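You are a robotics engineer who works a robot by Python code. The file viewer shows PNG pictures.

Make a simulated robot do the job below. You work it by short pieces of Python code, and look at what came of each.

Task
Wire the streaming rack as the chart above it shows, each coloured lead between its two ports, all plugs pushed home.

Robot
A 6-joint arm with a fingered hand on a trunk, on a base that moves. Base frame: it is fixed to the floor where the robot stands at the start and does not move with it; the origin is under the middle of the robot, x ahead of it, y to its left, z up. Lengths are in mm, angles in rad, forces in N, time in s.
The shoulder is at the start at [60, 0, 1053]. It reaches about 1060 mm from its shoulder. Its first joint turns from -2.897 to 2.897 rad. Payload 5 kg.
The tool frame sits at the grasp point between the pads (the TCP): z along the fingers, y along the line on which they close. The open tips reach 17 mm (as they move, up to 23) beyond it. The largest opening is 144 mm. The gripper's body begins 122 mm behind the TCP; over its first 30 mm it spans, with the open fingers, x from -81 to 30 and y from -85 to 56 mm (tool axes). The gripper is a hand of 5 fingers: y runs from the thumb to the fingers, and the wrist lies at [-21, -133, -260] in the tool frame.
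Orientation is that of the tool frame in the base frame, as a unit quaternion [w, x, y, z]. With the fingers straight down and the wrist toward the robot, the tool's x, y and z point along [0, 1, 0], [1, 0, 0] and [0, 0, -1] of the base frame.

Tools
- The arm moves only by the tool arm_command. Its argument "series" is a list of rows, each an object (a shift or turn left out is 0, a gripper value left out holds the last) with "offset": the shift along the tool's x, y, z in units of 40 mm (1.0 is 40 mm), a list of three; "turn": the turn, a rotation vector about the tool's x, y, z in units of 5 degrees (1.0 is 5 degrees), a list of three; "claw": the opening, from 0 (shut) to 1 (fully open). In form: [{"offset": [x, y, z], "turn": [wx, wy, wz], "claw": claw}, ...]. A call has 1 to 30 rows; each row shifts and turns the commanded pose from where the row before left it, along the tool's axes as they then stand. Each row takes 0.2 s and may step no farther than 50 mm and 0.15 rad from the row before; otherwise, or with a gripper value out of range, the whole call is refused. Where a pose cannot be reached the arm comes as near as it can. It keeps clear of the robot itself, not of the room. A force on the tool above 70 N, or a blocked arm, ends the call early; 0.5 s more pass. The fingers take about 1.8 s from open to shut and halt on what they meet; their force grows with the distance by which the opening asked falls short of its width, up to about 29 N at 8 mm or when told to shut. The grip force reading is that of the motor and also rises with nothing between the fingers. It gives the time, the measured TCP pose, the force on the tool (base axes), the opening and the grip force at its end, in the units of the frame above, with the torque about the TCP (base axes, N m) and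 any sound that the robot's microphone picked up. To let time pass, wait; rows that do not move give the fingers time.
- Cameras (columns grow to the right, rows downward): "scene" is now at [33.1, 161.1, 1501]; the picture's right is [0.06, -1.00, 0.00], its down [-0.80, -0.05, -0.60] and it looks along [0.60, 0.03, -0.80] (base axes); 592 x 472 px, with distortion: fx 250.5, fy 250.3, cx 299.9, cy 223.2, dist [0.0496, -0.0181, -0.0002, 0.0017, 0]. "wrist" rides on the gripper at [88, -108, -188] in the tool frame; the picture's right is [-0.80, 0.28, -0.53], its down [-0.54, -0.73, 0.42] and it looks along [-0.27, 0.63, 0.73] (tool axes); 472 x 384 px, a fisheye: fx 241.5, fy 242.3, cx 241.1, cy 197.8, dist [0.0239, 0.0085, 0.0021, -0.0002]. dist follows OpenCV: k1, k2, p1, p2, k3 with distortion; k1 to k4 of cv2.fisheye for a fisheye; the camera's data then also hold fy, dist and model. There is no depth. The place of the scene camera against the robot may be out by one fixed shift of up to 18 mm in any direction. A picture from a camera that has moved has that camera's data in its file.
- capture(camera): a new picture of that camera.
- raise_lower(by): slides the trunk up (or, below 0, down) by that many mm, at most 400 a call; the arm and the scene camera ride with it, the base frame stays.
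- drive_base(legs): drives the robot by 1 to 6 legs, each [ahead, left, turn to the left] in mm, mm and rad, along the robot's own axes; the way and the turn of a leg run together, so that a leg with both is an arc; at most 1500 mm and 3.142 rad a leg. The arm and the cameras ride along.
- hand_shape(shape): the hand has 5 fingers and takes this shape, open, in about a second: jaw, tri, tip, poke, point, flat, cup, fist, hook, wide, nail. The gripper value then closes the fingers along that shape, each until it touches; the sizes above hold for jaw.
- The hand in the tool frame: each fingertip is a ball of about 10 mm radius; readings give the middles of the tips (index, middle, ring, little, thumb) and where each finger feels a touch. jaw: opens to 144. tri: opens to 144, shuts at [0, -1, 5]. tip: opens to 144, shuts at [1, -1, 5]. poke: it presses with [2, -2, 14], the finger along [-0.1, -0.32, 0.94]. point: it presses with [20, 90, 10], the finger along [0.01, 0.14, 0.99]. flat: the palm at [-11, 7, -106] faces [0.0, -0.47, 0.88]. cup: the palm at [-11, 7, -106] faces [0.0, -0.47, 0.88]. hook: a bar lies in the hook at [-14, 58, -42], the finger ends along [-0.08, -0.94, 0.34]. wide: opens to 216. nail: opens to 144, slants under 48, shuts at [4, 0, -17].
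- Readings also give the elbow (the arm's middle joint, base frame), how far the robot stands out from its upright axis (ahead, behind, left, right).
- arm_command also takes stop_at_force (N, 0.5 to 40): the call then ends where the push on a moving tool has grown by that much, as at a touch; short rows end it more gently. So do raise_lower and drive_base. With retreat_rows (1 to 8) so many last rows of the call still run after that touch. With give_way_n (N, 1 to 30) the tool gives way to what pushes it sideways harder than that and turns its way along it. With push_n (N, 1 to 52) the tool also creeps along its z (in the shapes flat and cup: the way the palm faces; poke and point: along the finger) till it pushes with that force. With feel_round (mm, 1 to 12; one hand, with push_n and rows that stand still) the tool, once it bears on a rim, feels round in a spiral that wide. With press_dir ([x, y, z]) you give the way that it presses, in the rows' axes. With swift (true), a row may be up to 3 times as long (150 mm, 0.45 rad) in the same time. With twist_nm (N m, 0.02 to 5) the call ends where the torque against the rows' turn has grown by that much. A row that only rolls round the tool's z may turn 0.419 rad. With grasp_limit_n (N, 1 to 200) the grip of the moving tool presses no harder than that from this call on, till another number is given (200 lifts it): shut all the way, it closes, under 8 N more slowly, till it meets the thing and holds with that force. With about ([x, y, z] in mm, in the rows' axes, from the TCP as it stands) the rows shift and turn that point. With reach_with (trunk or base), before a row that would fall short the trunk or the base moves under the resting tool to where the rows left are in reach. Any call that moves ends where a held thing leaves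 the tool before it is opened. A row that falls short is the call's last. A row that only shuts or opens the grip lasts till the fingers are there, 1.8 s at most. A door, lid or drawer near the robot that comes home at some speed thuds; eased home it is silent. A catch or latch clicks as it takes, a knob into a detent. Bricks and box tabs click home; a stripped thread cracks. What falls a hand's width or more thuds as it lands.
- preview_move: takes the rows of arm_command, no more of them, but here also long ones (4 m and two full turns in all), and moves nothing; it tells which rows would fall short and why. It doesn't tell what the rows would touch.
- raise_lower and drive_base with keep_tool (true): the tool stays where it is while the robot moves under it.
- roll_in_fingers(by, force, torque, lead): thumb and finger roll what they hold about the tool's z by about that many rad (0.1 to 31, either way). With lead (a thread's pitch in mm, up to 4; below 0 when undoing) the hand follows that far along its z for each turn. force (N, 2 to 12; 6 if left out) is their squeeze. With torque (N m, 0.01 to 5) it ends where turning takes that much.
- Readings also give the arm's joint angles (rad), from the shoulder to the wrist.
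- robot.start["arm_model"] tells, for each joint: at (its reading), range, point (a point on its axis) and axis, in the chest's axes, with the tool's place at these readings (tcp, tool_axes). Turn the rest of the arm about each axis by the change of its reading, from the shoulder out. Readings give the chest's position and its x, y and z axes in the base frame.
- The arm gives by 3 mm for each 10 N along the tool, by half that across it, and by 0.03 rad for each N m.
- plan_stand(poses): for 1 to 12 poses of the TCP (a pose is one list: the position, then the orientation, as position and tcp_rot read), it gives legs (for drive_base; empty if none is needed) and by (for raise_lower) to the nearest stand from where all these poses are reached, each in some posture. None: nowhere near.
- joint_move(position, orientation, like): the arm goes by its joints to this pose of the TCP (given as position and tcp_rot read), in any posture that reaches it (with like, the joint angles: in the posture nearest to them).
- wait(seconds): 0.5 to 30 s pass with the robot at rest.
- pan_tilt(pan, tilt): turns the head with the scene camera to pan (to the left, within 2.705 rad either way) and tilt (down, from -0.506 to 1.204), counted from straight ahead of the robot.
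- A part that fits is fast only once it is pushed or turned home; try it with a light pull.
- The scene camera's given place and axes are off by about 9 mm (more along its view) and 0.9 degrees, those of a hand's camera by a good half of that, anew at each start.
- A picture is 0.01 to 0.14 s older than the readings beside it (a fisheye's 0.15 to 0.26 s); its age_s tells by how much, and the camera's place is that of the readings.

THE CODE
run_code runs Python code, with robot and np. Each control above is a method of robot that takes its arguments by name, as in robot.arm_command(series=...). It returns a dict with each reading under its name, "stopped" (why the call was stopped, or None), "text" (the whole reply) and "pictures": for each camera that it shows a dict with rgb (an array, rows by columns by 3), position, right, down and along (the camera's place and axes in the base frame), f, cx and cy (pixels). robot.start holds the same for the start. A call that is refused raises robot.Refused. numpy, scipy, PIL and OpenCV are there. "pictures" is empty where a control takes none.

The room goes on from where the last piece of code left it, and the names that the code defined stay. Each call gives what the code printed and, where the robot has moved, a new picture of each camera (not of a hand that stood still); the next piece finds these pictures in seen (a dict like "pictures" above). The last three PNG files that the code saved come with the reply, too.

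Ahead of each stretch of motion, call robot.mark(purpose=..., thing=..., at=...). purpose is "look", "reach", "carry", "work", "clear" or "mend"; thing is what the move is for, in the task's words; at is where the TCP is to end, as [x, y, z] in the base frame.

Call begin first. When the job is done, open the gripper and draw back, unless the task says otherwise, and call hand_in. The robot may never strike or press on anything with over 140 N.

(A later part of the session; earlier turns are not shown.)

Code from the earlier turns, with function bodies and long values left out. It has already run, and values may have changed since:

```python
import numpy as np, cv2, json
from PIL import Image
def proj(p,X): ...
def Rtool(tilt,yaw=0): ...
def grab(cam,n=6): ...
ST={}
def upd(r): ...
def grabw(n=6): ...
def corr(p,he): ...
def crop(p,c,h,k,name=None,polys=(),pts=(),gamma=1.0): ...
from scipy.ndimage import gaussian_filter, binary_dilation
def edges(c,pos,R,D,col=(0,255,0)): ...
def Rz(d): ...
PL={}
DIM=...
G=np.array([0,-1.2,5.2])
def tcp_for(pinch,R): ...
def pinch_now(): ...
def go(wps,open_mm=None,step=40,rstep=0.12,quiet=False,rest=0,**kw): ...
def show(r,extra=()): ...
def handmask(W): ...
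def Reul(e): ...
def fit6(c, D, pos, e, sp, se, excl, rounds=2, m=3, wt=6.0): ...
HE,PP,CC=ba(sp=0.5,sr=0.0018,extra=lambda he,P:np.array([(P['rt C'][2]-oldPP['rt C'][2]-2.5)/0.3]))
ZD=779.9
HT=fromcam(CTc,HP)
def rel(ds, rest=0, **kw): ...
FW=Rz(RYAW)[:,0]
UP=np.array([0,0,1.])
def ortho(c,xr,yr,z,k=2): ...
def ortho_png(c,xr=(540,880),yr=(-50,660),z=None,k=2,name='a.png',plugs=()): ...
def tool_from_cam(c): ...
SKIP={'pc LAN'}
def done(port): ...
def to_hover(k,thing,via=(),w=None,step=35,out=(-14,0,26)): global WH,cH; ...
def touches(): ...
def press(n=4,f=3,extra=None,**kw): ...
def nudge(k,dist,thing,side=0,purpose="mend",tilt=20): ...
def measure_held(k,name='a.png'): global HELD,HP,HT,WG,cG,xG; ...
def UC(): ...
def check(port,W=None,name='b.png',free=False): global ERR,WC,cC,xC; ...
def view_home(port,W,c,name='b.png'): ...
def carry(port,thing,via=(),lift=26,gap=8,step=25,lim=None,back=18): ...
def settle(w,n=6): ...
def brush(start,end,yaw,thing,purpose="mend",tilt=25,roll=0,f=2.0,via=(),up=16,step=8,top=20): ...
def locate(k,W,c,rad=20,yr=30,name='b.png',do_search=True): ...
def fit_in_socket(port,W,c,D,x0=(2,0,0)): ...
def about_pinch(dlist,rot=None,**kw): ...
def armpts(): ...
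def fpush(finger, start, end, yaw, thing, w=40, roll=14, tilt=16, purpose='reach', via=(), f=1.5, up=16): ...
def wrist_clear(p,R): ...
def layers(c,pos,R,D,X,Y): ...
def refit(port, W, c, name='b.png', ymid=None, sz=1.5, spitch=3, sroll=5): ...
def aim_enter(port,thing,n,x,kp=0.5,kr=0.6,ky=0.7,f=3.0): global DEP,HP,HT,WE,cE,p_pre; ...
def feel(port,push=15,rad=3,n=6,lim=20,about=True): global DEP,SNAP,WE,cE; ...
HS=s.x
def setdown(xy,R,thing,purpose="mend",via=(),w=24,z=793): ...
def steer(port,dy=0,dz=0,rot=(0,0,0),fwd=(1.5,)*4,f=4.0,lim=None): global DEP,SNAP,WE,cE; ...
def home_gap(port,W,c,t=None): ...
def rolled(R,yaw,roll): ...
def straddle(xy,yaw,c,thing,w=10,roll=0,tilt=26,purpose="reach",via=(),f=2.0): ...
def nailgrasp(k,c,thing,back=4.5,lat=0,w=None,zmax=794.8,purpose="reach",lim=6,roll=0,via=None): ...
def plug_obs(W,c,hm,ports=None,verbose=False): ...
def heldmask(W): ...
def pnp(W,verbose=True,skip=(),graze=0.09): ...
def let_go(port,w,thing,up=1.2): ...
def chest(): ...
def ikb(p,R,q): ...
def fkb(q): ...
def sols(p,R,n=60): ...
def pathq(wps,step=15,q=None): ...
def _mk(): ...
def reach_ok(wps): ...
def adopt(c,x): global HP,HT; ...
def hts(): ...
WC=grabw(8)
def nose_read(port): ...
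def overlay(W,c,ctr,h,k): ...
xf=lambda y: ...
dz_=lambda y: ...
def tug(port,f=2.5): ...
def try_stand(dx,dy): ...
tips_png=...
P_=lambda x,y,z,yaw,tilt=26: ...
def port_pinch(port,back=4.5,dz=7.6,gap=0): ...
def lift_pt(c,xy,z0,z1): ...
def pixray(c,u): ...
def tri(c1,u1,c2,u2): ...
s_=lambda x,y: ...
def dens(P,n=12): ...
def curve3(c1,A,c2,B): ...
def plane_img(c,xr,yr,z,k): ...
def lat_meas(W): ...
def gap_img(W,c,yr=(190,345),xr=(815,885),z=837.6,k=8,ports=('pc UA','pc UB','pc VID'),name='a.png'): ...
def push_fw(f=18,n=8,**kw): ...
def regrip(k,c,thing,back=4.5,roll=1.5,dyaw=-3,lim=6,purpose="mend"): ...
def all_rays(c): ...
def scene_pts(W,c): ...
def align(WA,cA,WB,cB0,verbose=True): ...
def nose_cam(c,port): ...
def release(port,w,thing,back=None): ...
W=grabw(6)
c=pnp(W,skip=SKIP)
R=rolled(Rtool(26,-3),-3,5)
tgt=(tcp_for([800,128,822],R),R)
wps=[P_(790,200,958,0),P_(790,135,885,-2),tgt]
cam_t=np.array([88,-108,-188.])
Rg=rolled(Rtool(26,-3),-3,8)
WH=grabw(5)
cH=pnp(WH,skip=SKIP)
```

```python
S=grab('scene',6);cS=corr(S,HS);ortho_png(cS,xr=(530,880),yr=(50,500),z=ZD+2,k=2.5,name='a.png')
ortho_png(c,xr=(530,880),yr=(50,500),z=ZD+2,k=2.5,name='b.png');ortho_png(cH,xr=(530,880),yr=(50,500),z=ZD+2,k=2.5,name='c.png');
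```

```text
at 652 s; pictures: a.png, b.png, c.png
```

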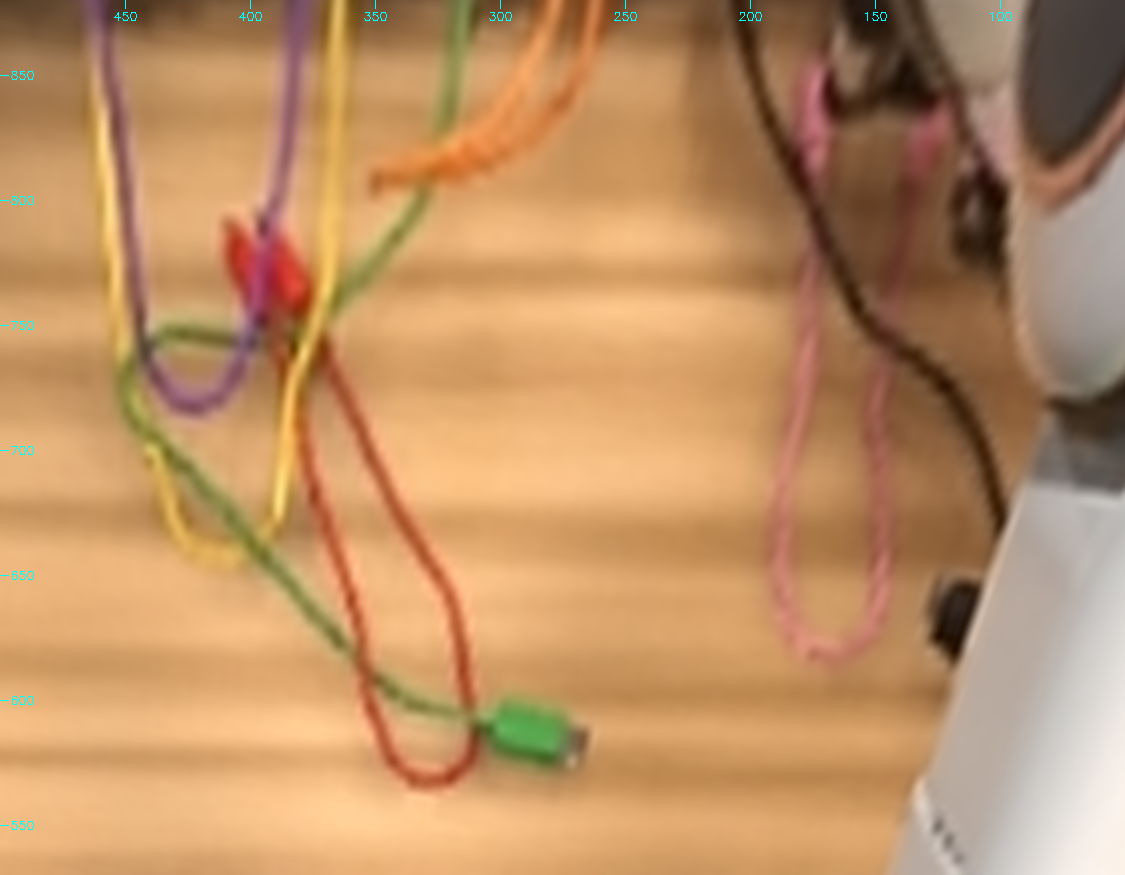

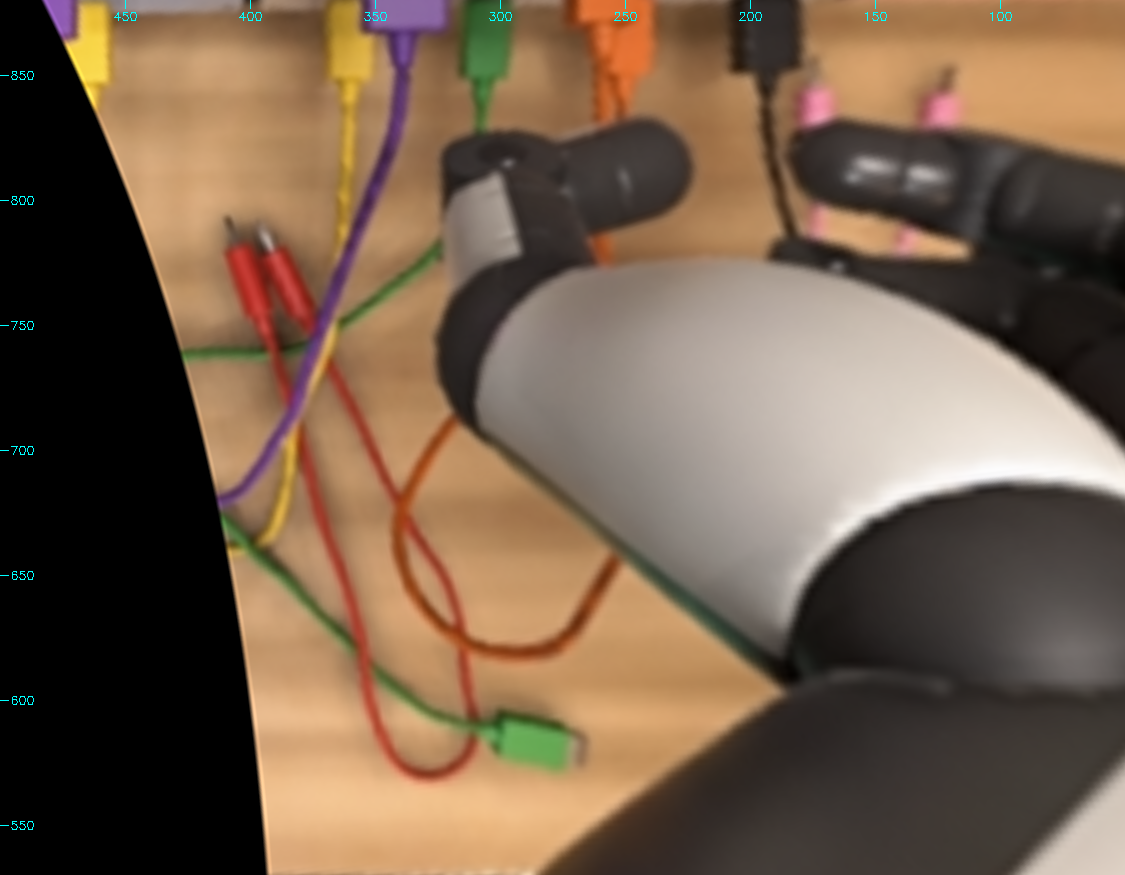

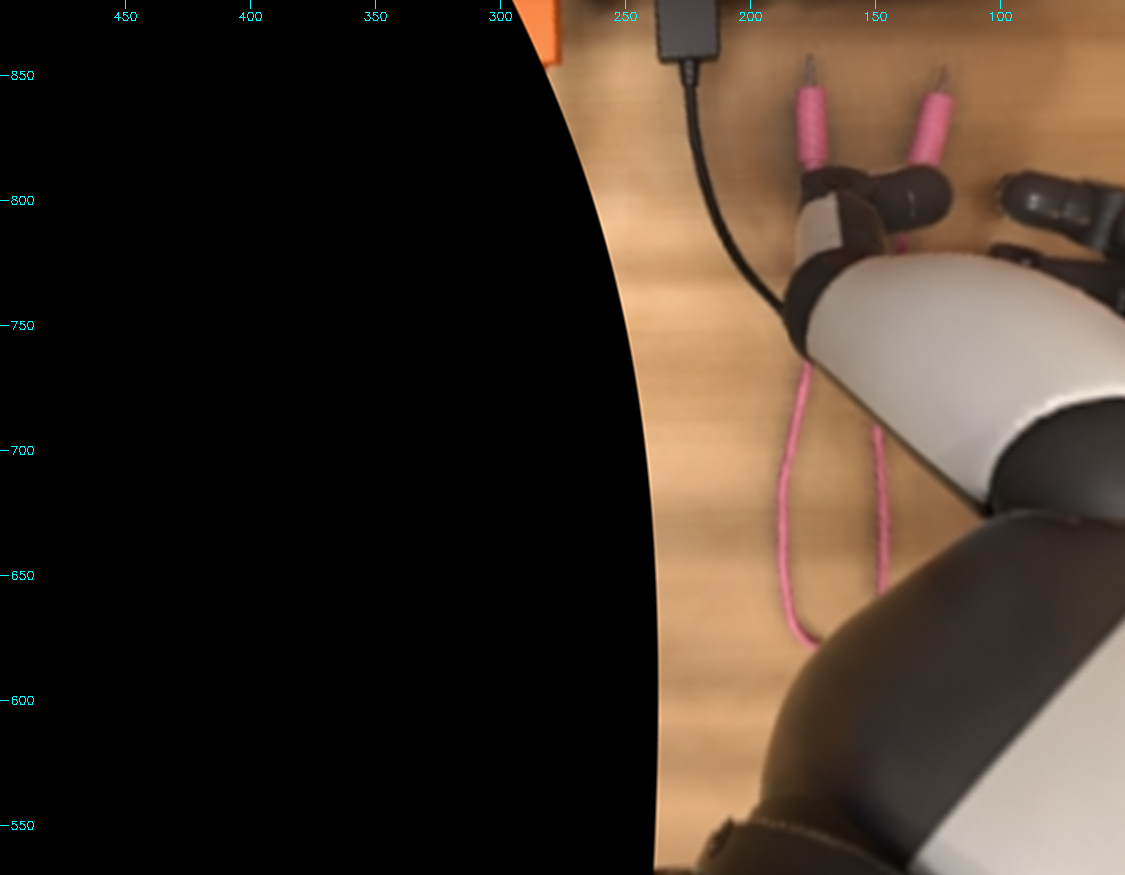

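```python
def cord_y(c,x,y0,score,hw=9,z=None):
    o,X,Y,_=ortho(c,(x-2,x+2),(y0-hw,y0+hw),ZD+2 if z is None else z,4);sc=score(o).mean(0);w_=np.clip(sc-np.percentile(sc,72),0,None);yy=(np.ravel(Y)[:len(sc)] if np.ndim(Y)==1 else Y[0]);return float((yy*w_).sum()/w_.sum())
yc=cord_y(cH,703,183,lambda o:o[...,2]-o[...,1]);print(yc)
straddle((703,yc),-10,cH,"pink lead",w=13,roll=0,f=2.8,via=[P_(760,150,832,-6),P_(712,178,822,-10)])
r=press(5,f=3.5,extra={'claw':0},grasp_limit_n=6);touches()
wps=[P_(700,yc+2,800,-11),P_(665,222,801,-22),P_(612,246,799,-28)]
assert reach_ok(wps)
robot.mark(purpose="carry",thing="pink lead",at=wps[-1][0].round().tolist())
go(wps,step=14,rest=2)
W=grabw(4);cW=pnp(W,skip=SKIP);ortho_png(cW,xr=(540,880),yr=(60,380),z=ZD+4,k=3,name='a.png');
```

```text
183.55415077359964
ik err 0.0 margins [2.73 1.65 0.52 1.52 1.8  0.48] end [-0.13  0.35  0.    2.04 -1.34  1.04  2.52]
t 658.5 pinch [702.  183.6 791.1] tilt 25.9 yaw -9.9 roll -0.0 F [0.1, 0.5, -0.5] open 13.9 gf 0.1 tips [4.4, 15.9, -16.5] [3.5, -18.1, -17.3] stop stopped in row 16: the force on the tool changed by as much as was asked; the commanded pose now lies on the row's line, as far along as the tool got
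    stopped in row 16: the force on the tool changed by as much as was asked; the commanded pose now lies on the row's line, as far along as the tool got
t 660.6 pinch [701.5 183.3 791.2] tilt 26.1 yaw -9.9 roll 0.1 F [0.5, -0.1, 2.0] open 0.1 gf 6.0 tips [5.0, 7.7, -15.2] [2.6, -10.2, -18.0] stop None
    mean force: [0.44, 0.39, 3.82]
    torque: [0.01, 0.01, -0.02]
    touch: [-, -, -, -, [-1.8, -8.6, -7.4]]
   thumb [703.  191.4 780.1]
ik err 0.0 margins [2.53 1.72 0.47 1.55 1.47 0.36] end [-0.33  0.29  0.    2.1  -1.2   1.39  2.65]
t 663.1 pinch [611.4 245.9 800.1] tilt 25.6 yaw -28.1 roll 0.0 F [0.2, -0.8, -0.4] open 0.1 gf 2.9 tips [5.0, 7.7, -15.2] [2.6, -10.2, -18.0] stop None
    mean force: [-0.03, 0.06, 0.18]
pnp: too few
at 663 s; pictures: scene, wrist, a.png
```

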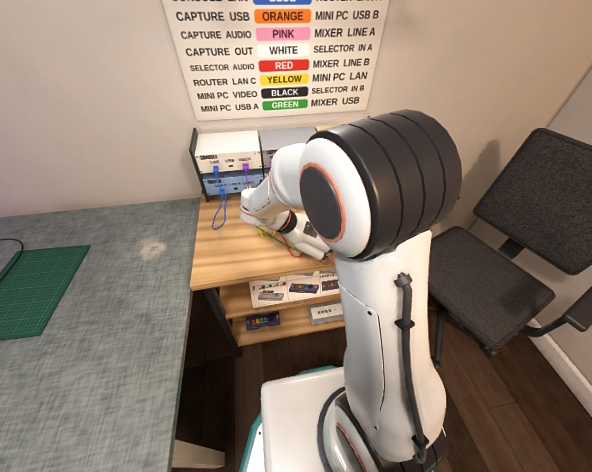

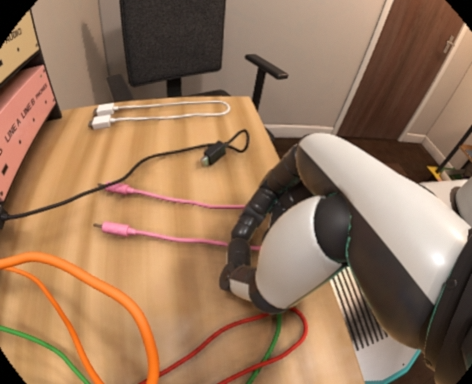

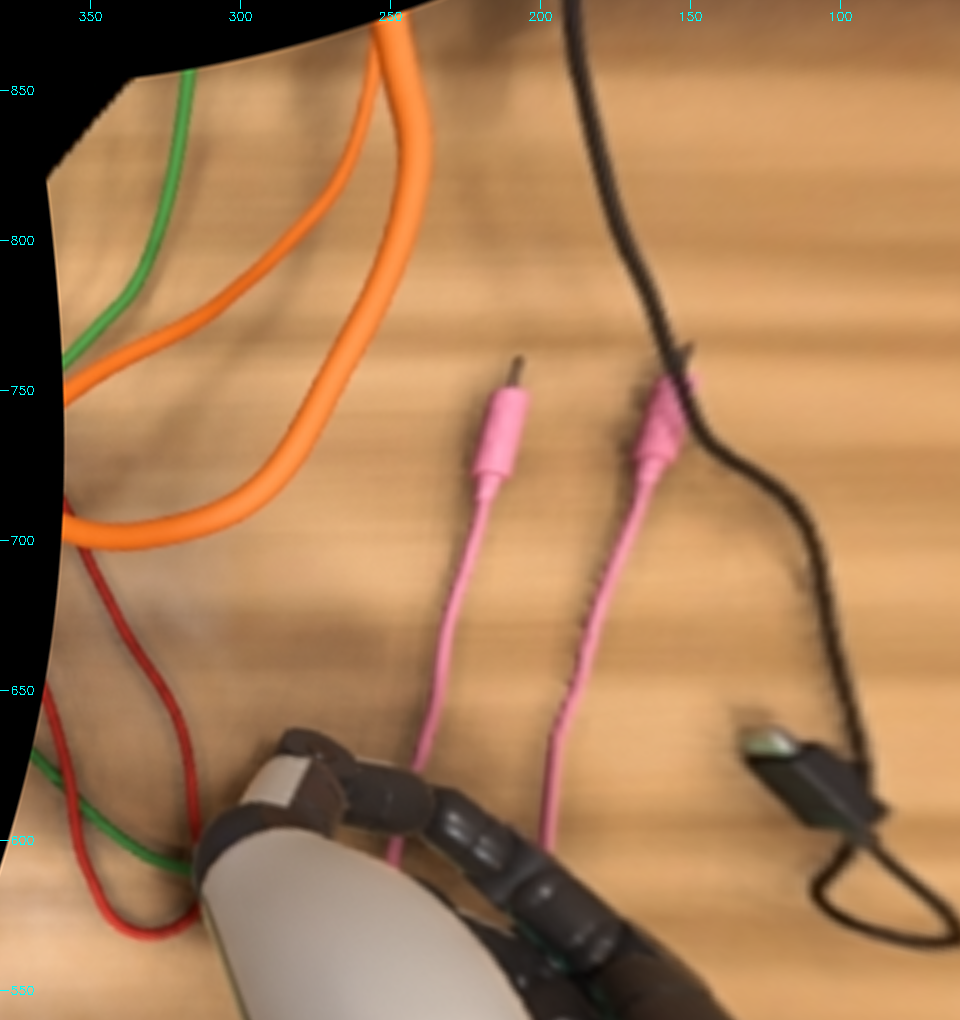

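```python
wps=[P_(600,254,806,-22),P_(578,274,807,-2)]
assert reach_ok(wps)
robot.mark(purpose="carry",thing="pink lead",at=wps[-1][0].round().tolist())
go(wps,step=10,rest=2)
W=grabw(4);cW=pnp(W,skip=SKIP);ortho_png(cW,xr=(540,880),yr=(60,380),z=ZD+4,k=3,name='a.png');
```

```text
ik err 0.0 margins [2.46 1.5  0.15 1.53 1.51 0.37] end [-0.4   0.04  0.    2.41 -1.33  1.1   2.62]
t 665.9 pinch [579.3 274.8 805. ] tilt 26.2 yaw -2.0 roll 0.0 F [0.7, 0.4, 0.0] open 0.1 gf 3.0 tips [4.4, 6.7, -14.1] [3.3, -9.9, -16.3] stop None
    mean force: [-0.07, -0.18, -0.06]
pnp n 7 shift px [0.42 1.06] d [ 0.1 -0.8 -0.6] [ 1.7 -1.4  0.4] rms 0.08
at 666 s; pictures: scene, wrist, a.png
```

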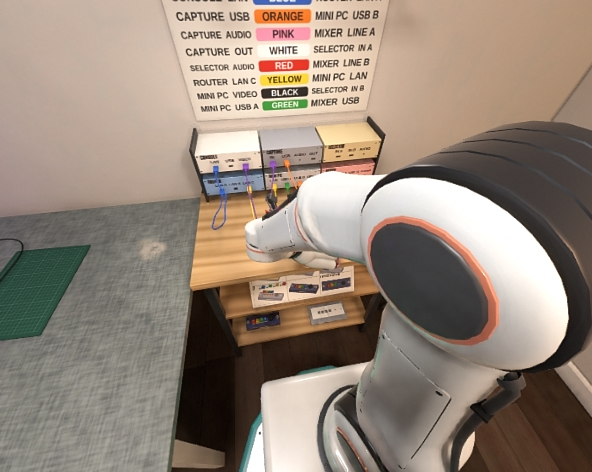

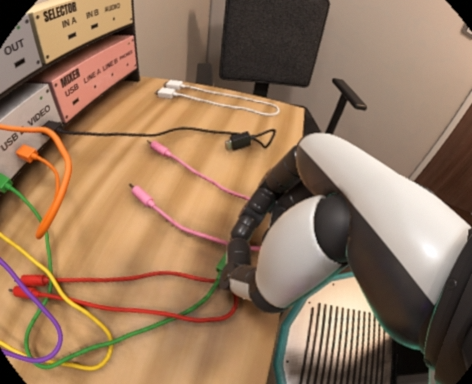

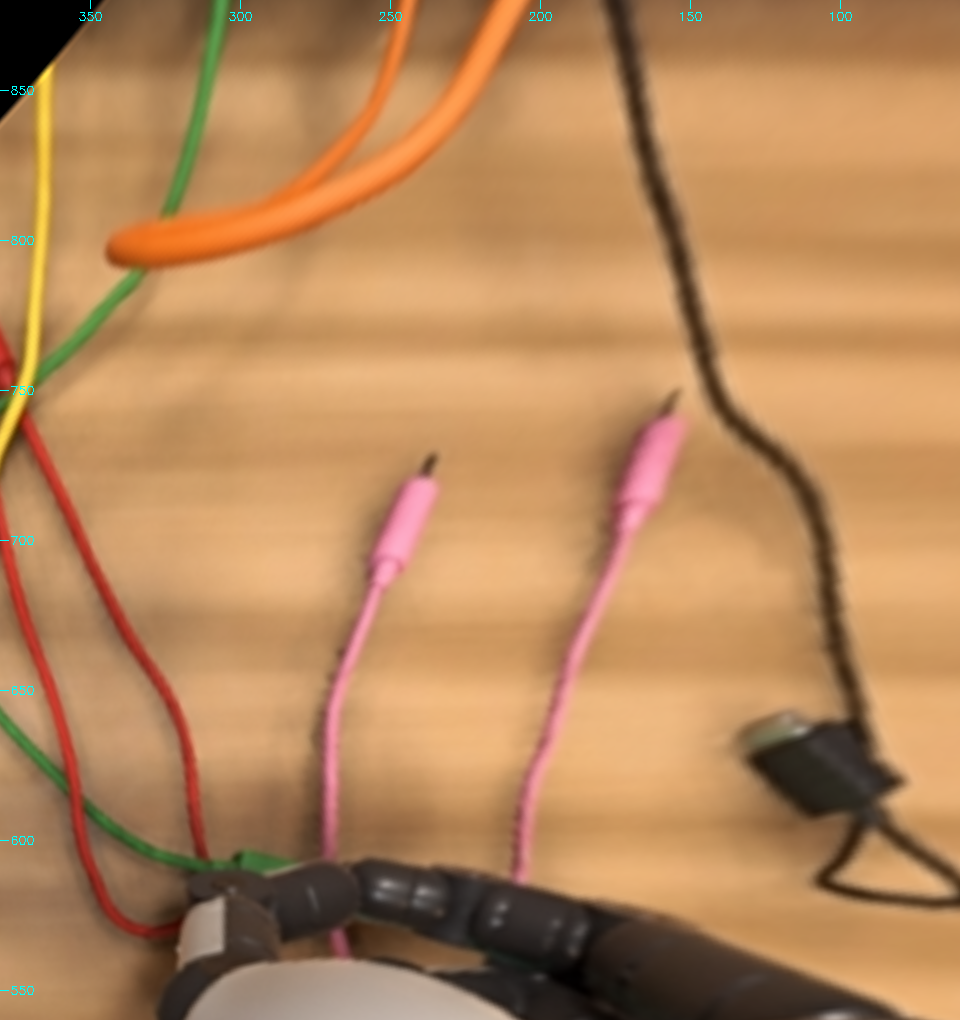

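```python
PL['n2']={'pos':np.array([724.,165,ZD+5.3]),'yaw':-25.};PL['n1']={'pos':np.array([705.,247,ZD+5.3]),'yaw':-25.}
robot.mark(purpose="clear",thing="pink lead",at=P_(580,275,828,-2)[0].round().tolist())
r=upd(robot.arm_command(series=[{'claw':17/144,'offset':(ST['R'].T@[0,0,-1.5]/40).tolist()},{}]))
to_hover('n2',"pink lead's plug",via=[P_(640,225,838,-16)],out=(2,0,24),step=28)
locate('n2',WH,cH,10,15);print(PL['n2'])
tips_png(WH,cH,h=80,k=6)
```

```text
ik err 0.0 margins [2.47 1.49 0.18 1.54 1.55 0.43] end [-0.14  0.4   0.    1.88 -1.25  1.31  2.46]
t 669.5 pinch [698.4 174.7 816.1] tilt 26.1 yaw -25.0 roll 0.1 F [0.9, -0.7, 0.5] open 17.1 gf 0.0 tips [4.4, 20.1, -14.6] [2.9, -20.2, -18.2] stop None
    mean force: [0.23, -0.19, -0.05]
pnp n 9 shift px [0.85 1.64] d [ 0.4 -1.5 -0.3] [ 0.9 -3.2 -1.2] rms 0.34
search n2 score 0.55 [720. 168. -16.]
n2 [718.8 168.6 785.2  -5.7] moved [-1.2  0.6 -0.   3.3] rms 8.6
{'pos': array([718.79062471, 168.59757543, 785.19998964]), 'yaw': np.float64(-5.710476849943345)}
pinch by cam [701.1 175.  817. ] picture centre 701 175
at 670 s; pictures: scene, wrist, b.png, a.png
```

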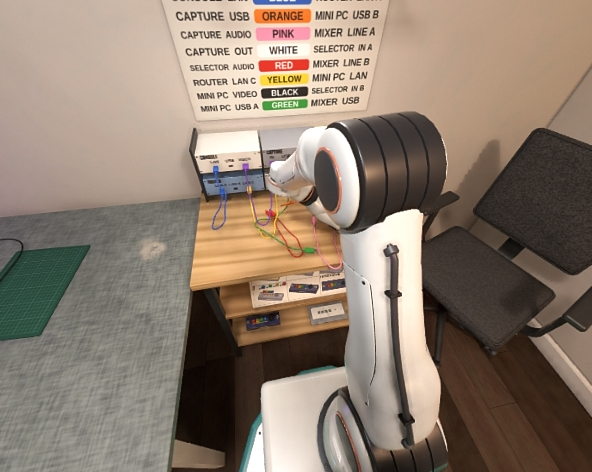

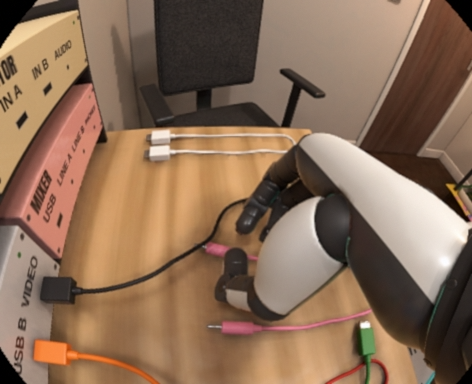

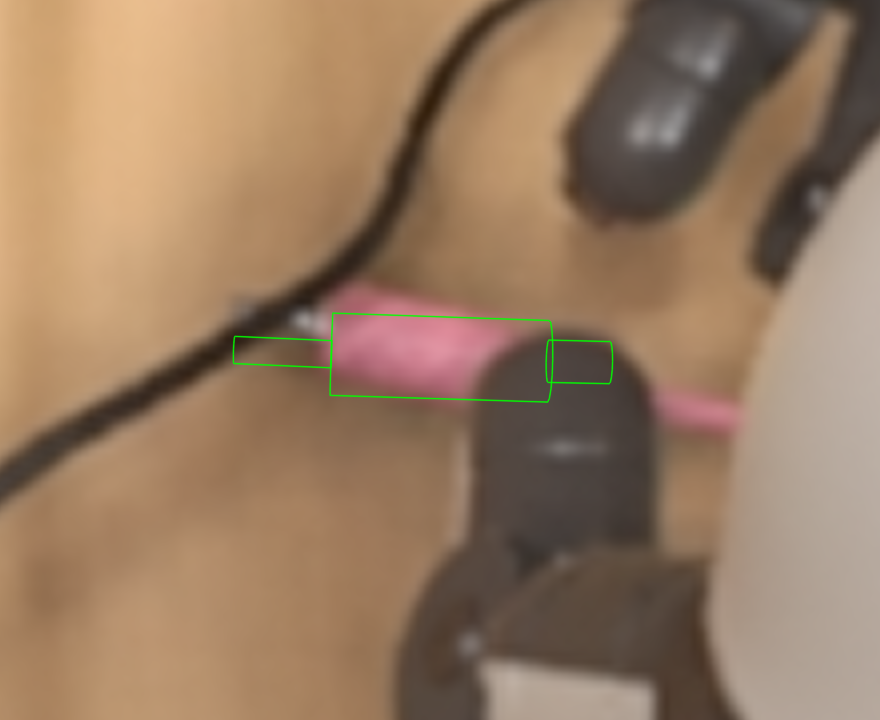

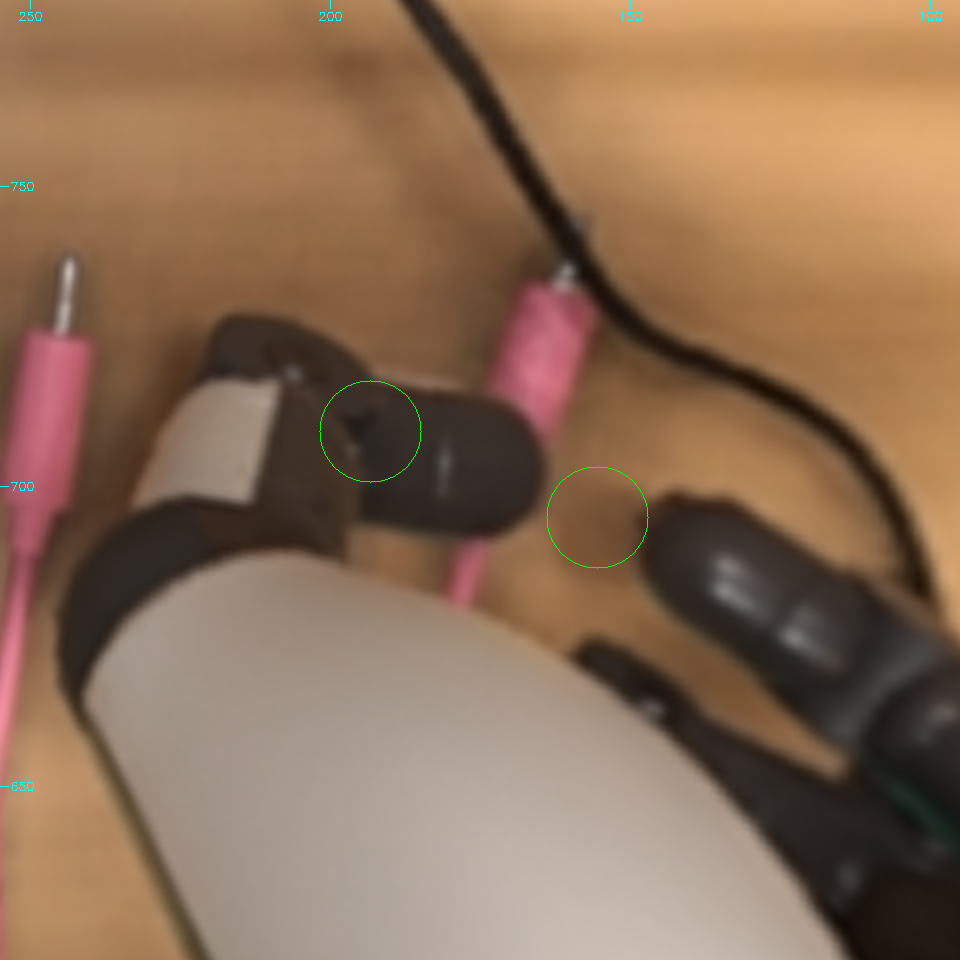

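```python
PL['n2']={'pos':np.array([718.6,167.2,ZD+5.3]),'yaw':-19.}
D=DIM['jack'];hm=handmask(WH).copy();g_=WH['rgb'].astype(float);hm|=binary_dilation(g_.sum(2)<170,iterations=2)
x,e,_=fit6(cH,D,PL['n2']['pos'],[-19,0,0],[2,2,.05],[4,.1,.1],hm);print(x.round(1),e)
u=proj(cH,x[:3]);crop(WH,u,(40,34),11,'a.png',gamma=.8,polys=edges(cH,x[:3],Reul(x[3:]),D))
```

```text
[715.5 168.4 785.2 -15.1   0.   -0. ] 4.547314866983924
at 670 s; pictures: a.png
```

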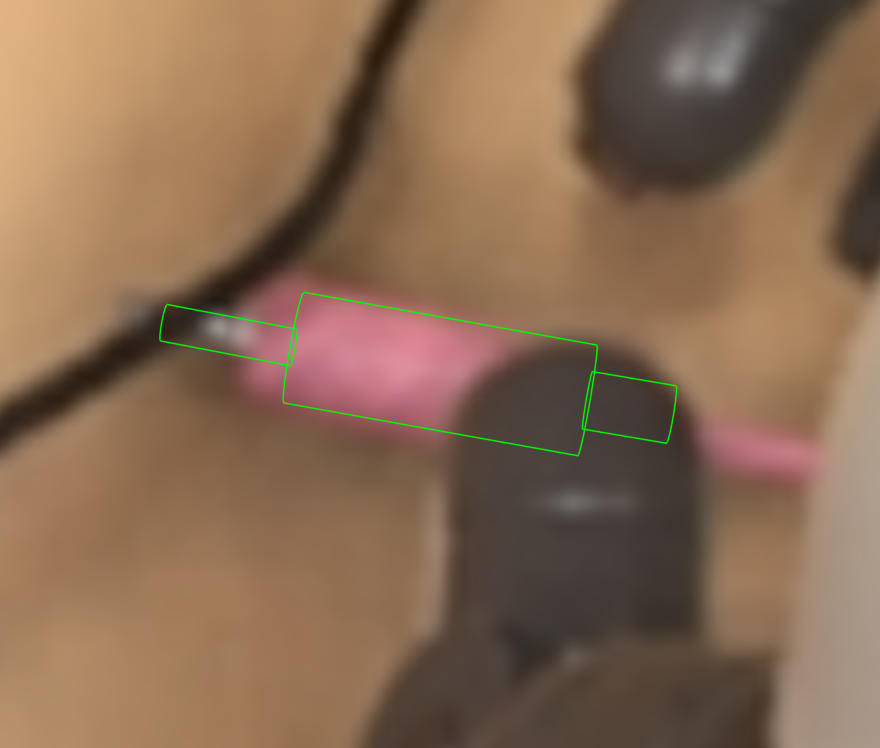

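```python
PL['n2']={'pos':np.array([719.2,167.3,ZD+5.3]),'yaw':-18.5}
ok=nailgrasp('n2',cH,"pink lead's plug",back=4.0,w=17,roll=0.8);print(ok,hts())
```

```text
ik err 0.0 margins [2.75 1.64 0.64 1.58 1.71 0.51] end [-0.11  0.42  0.    1.92 -1.28  1.15  2.49]
t 672.0 pinch [713.8 168.1 791.8] tilt 25.8 yaw -18.7 roll -0.6 F [0.6, -0.2, -0.4] open 17.3 gf 0.1 tips [4.3, 18.7, -16.0] [2.9, -20.2, -18.2] stop stopped in row 9: the force on the tool changed by as much as was asked; the commanded pose now lies on the row's line, as far along as the tool got
    touch: [[-3.5, 12.1, -7.1], -, -, -, -]
    stopped in row 9: the force on the tool changed by as much as was asked; the commanded pose now lies on the row's line, as far along as the tool got
aim [715.4 168.6 791.5]
   index [708.5 156.9 779.6]
t 674.5 pinch [714.1 169.5 791. ] tilt 25.8 yaw -18.7 roll -0.7 F [-0.9, 0.7, 4.4] open 6.4 gf 6.2 tips [4.5, 12.7, -15.7] [2.7, -15.3, -18.6] stop None
    mean force: [0.23, 0.55, 3.28]
    torque: [-0.01, 0.02, 0.01]
    touch: [[3.0, 6.5, -13.9], -, -, -, [-0.2, -9.7, -13.6]]
   index [713.3 162.6 787.8]
   thumb [715.9 178.9 786.4]
pnp n 8 shift px [-0.19  1.02] d [ 0.8 -0.4 -0. ] [ 1.6 -1.7  1. ] rms 0.11
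held [718.9 169.9 785.2  -9.6  -0.    0. ] rms 9.4 in tool [ 3.5 -2.1 -9.8] yaw vs hand 9.1
True [np.float64(13.8), np.float64(12.1)]
at 675 s; pictures: scene, wrist, c.png
```

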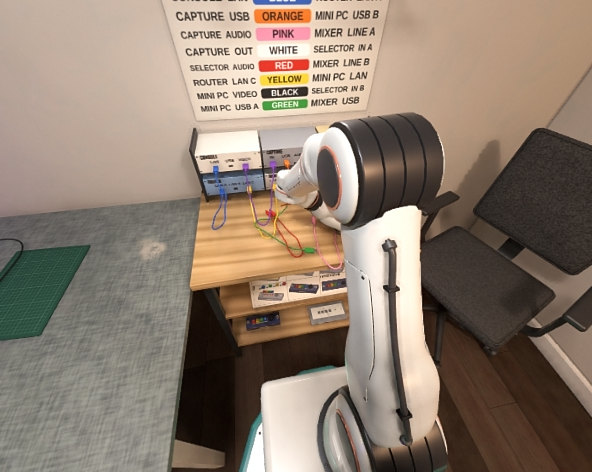

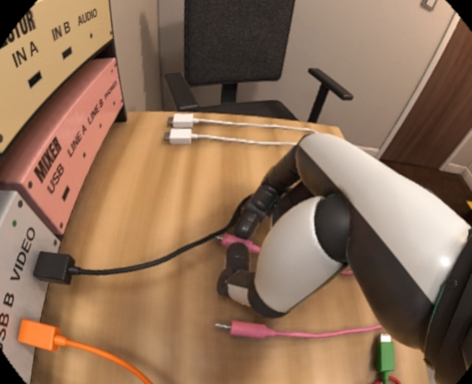

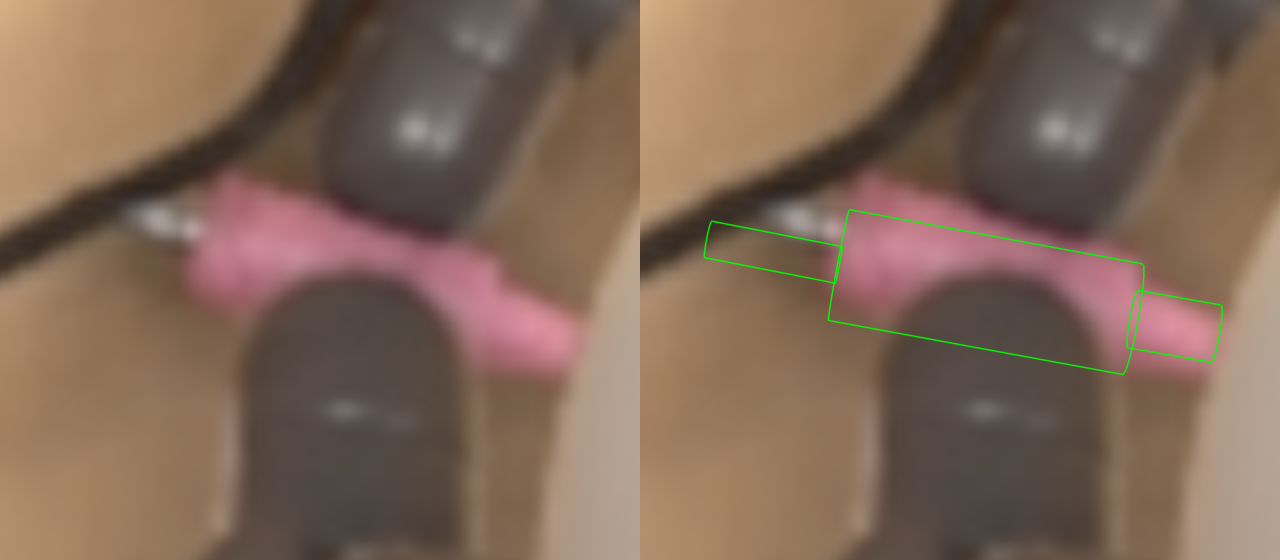

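```python
robot.mark(purpose="carry",thing="pink plug to MIXER LINE A",at=tcp_for(port_pinch('mx A',gap=28),Rtool(26,0)).round().tolist())
a=Rz(-15)[:,0]
r=rel([-a*3+UP*1.8,-a*9,-a*9],rest=2);touches();print(hts())
WG=grabw(6);cG=pnp(WG,skip=SKIP);pt,Rt=tool_from_cam(cG);gc=pt+Rt@G;D=DIM['jack']
zc=ZD+5.3
best=None
for dl in (-1,0.5):
  for yw in (-17,-14):
    p0=gc+Rz(yw)@[4.5,dl,0];p0[2]=zc
    x,e,_=fit6(cG,D,p0,[yw,0,0],[3,3,.05],[5,.1,.1],handmask(WG))
    if best is None or e<best[1]: best=(x,e)
xG=best[0];print(xG.round(1),best[1],gc.round(1));adopt(cG,xG);print(HT[0].round(1))
u=UC();Image.fromarray(np.hstack([crop(WG,u,(32,28),10,gamma=.7),crop(WG,u,(32,28),10,gamma=.7,polys=edges(cG,xG[:3],Reul(xG[3:]),D))])).save('c.png')
```

```text
t 675.7 pinch [692.8 173.  791.2] tilt 25.7 yaw -18.9 roll -0.5 F [0.8, -0.6, 0.8] open 6.1 gf 5.9 tips [4.5, 12.7, -15.7] [3.7, -15.2, -18.0] stop None
    mean force: [0.36, 0.19, 1.45]
    touch: [[3.0, 3.5, -14.0], -, -, -, [2.1, -5.8, -14.3]]
   index [692.9 169.  788.2]
   thumb [695.1 178.1 788.2]
[np.float64(13.9), np.float64(13.8)]
pnp n 7 shift px [1.45 0.67] d [-0.2 -0.5 -0.2] [ 1.3 -4.2 -0.4] rms 0.08
[698.8 173.8 785.2 -15.7   0.    0. ] 6.297319018791725 [695.3 175.  792. ]
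[ 3.3 -0.1 -9.6]
at 676 s; pictures: scene, wrist, c.png
```

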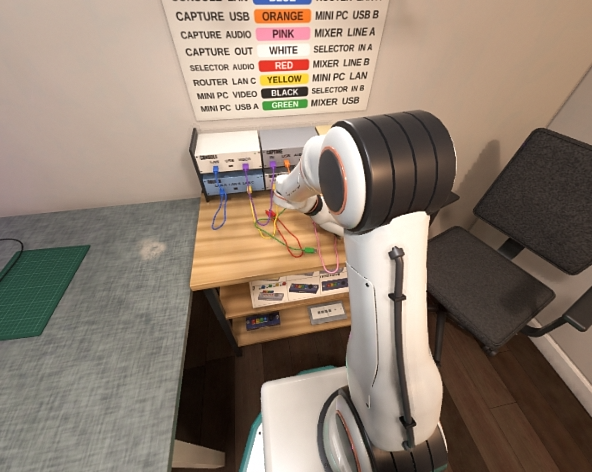

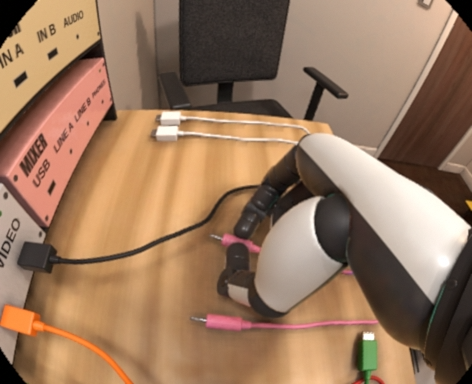

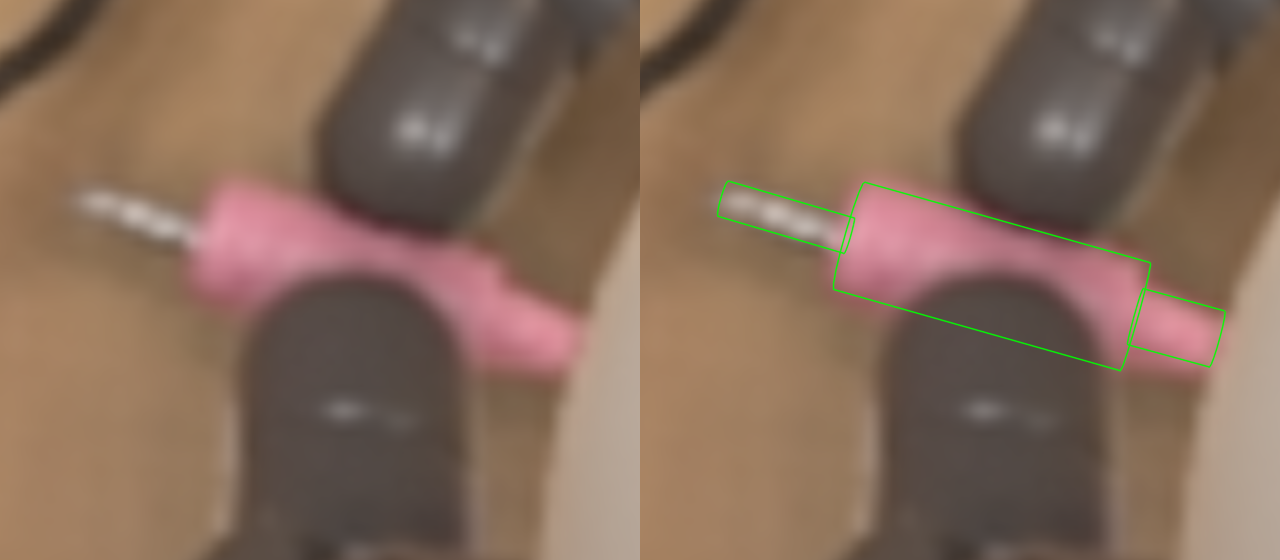

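```python
x,e,_=fit6(cG,D,np.r_[xG[:2],ZD+5.3+0.8],xG[3:],[2,2,.05],[3,.1,.1],handmask(WG));xG=x;adopt(cG,xG);print(x.round(1),HT[0].round(1),PP['mx A'],PP['mx USB'],PP['mx B'])
carry('mx A',"pink plug to MIXER LINE A",via=[P_(730,150,842,-10)],lift=26,gap=14,lim=6.5,back=22,step=26);print(hts(),nose_read('mx A').round(1));touches()
_=pnp(WC,'v',skip=SKIP)
```

```text
[698.8 174.2 786.  -15.7   0.    0. ] [  3.6  -0.5 -10.3] [874.85 109.9  833.5 ] [873.89623857 157.74414848 833.46923595] [875.8   62.   833.55]
ik err 0.0 margins [2.74 1.55 0.59 1.58 1.68 0.54] end [ 0.06  0.51  0.    1.65 -1.21  0.92  2.11]
t 678.2 pinch [832.2 109.7 840.8] tilt 26.2 yaw -1.7 roll -0.9 F [-0.7, 0.4, -1.0] open 6.0 gf 4.7 tips [4.5, 12.7, -15.7] [3.7, -15.2, -18.0] stop None
    mean force: [0.17, -0.28, -0.07]
    touch: [[3.3, 5.3, -13.2], -, -, -, [1.3, -6.7, -13.9]]
pnp n 10 shift px [1.34 0.71] d [-0.6  0.   0.3] [ 1.  -0.5  4.4] rms 0.41
nose rigid [-13.1   0.3   2.2] [-0.1  0.4 -0. ]  refit [-12.9   1.6   2.5] [2.  0.9 0. ] rms 12.5
[np.float64(13.3), np.float64(13.1)] [-12.4   0.8   1.5]
   index [834.2 104.1 837.2]
   thumb [832.4 116.1 837.1]
[('sel A', [0.6, 1.6], np.float64(0.31)), ('sel B', [1.4, -0.4], np.float64(0.25)), ('sel AUD', [1.4, -1.1], np.float64(0.21)), ('cap OUT', [1.7, 1.6], np.float64(0.38)), ('mx USB', [1.2, 0.6], np.float64(0.21)), ('s sel TL', [1.4, 0.8], np.float64(0.51)), ('s sel BL', [1.3, 0.8], np.float64(0.34)), ('led cap', [1.0, 2.1], np.float64(0.54)), ('s pc R0', [1.4, 0.6], np.float64(0.27)), ('s cap R0', [1.1, 0.6], np.float64(0.54)), ('s cap R1', [1.3, 1.0], np.float64(0.35)), ('s mx L0', [1.3, 0.2], np.float64(0.26))]
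pnp n 10 shift px [1.34 0.71] d [-0.6  0.   0.3] [ 1.  -0.5  4.4] rms 0.41
at 678 s; pictures: scene, wrist, b.png
```

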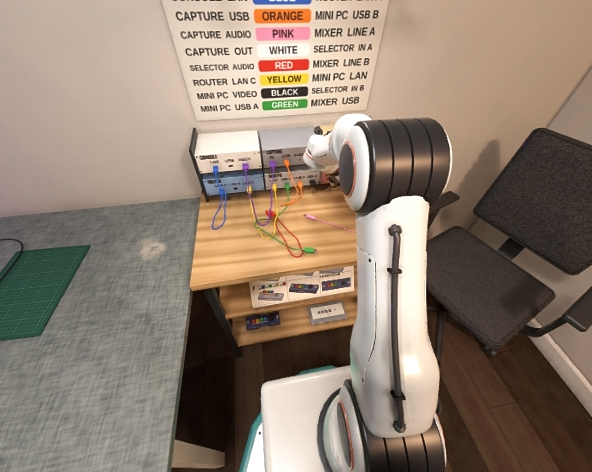

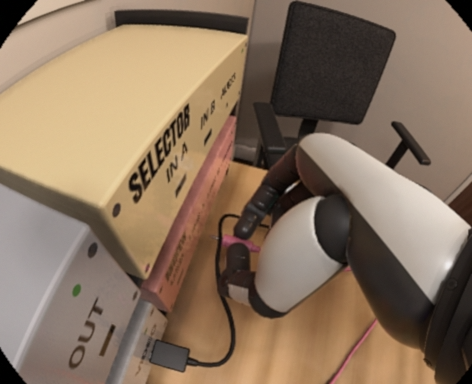

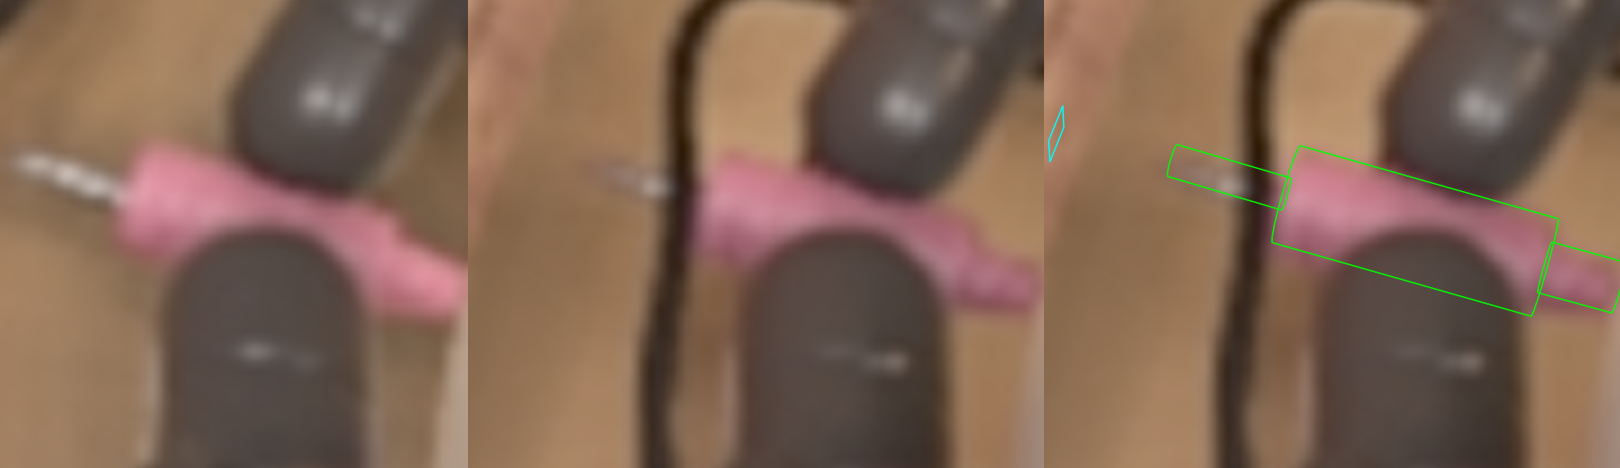

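```python
S=grab('scene',6);cS=corr(S,HS);crop(S,(335,205),(60,45),10,'a.png')
W=grabw(6);crop(W,(240,270),(110,110),4,'b.png',gamma=.7)
```

```text
at 678 s; pictures: a.png, b.png
```

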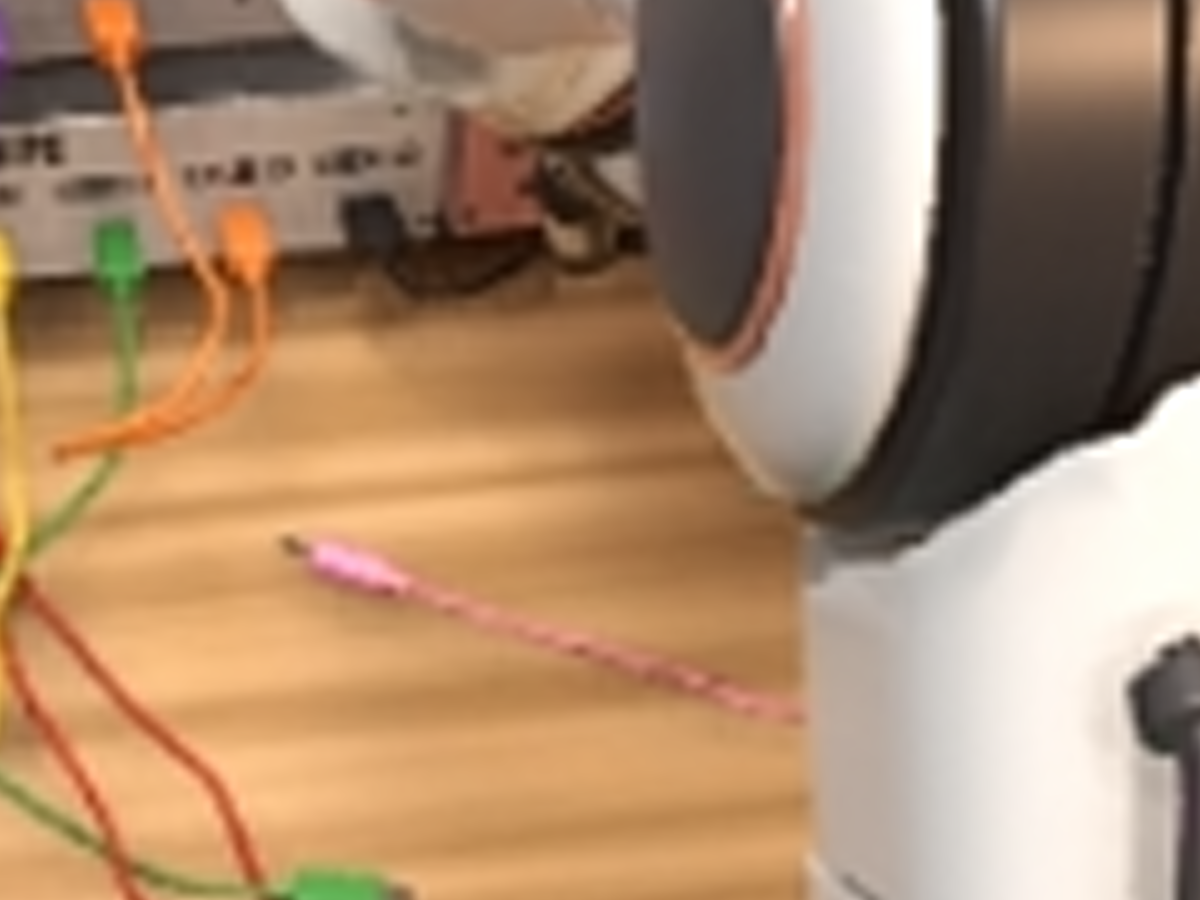

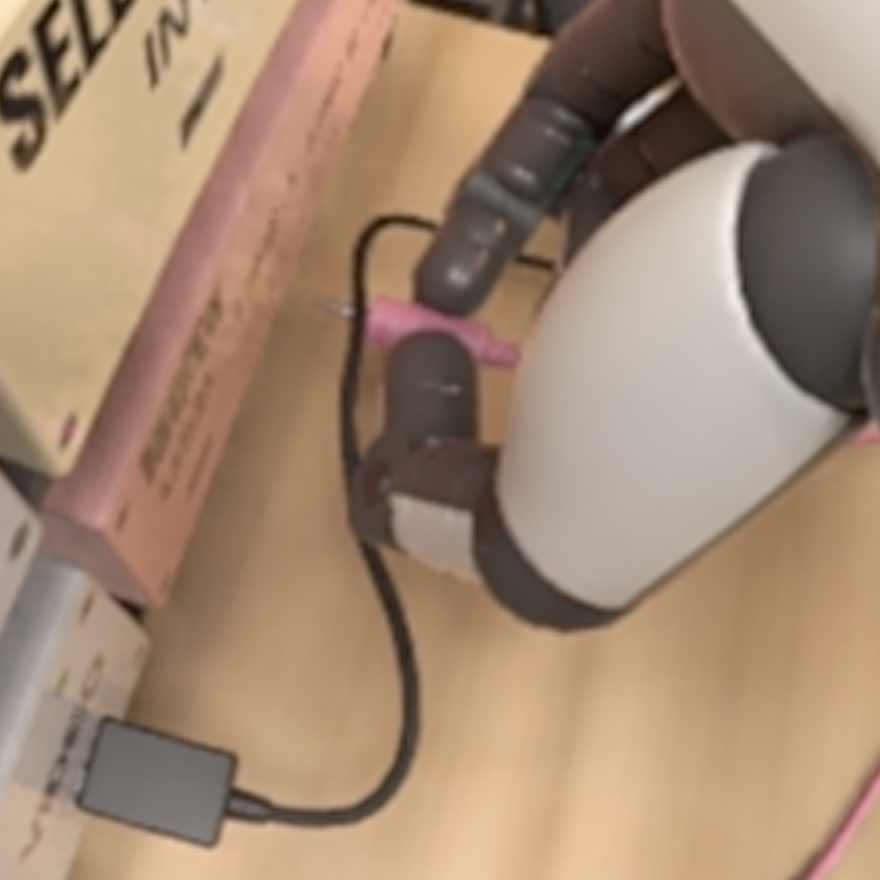

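```python
wps=[P_(822,110,826,-2,24),P_(790,110,812,-2,16),P_(775,110,810,-2,14)]
assert reach_ok(wps);print([(w[0]+w[1]@cam_t).round() for w in wps])
robot.mark(purpose="mend",thing="pink plug",at=wps[-1][0].round().tolist())
go(wps,step=14,rest=2);print(hts())
W=grabw(4);crop(W,(240,270),(110,110),4,'b.png',gamma=.7);cW=pnp(W,skip=SKIP)
ortho_png(cW,xr=(640,880),yr=(0,280),z=ZD+4,k=3.5,name='a.png');
```

```text
ik err 0.0 margins [2.81 1.55 0.87 1.64 1.8  0.9 ] end [ 0.06  0.5   0.    1.69 -1.15  1.06  1.89]
[array([ 834.,  217., 1017.]), array([ 828.,  216., 1000.]), array([820., 216., 996.])]
t 680.1 pinch [774.1 110.9 808.8] tilt 13.7 yaw -2.1 roll -0.1 F [1.2, 0.1, -0.7] open 6.0 gf 4.7 tips [4.5, 12.7, -15.7] [3.7, -15.2, -18.0] stop None
    mean force: [-0.21, 0.32, 0.05]
    touch: [[2.5, 5.1, -13.4], -, -, -, [1.5, -5.3, -14.0]]
[np.float64(13.1), np.float64(13.2)]
pnp n 4 shift px [1.43 2.64] d [-0.3 -1.8 -0.9] [ 0.3 -1.4  2. ] rms 0.14
at 680 s; pictures: scene, wrist, b.png, a.png
```

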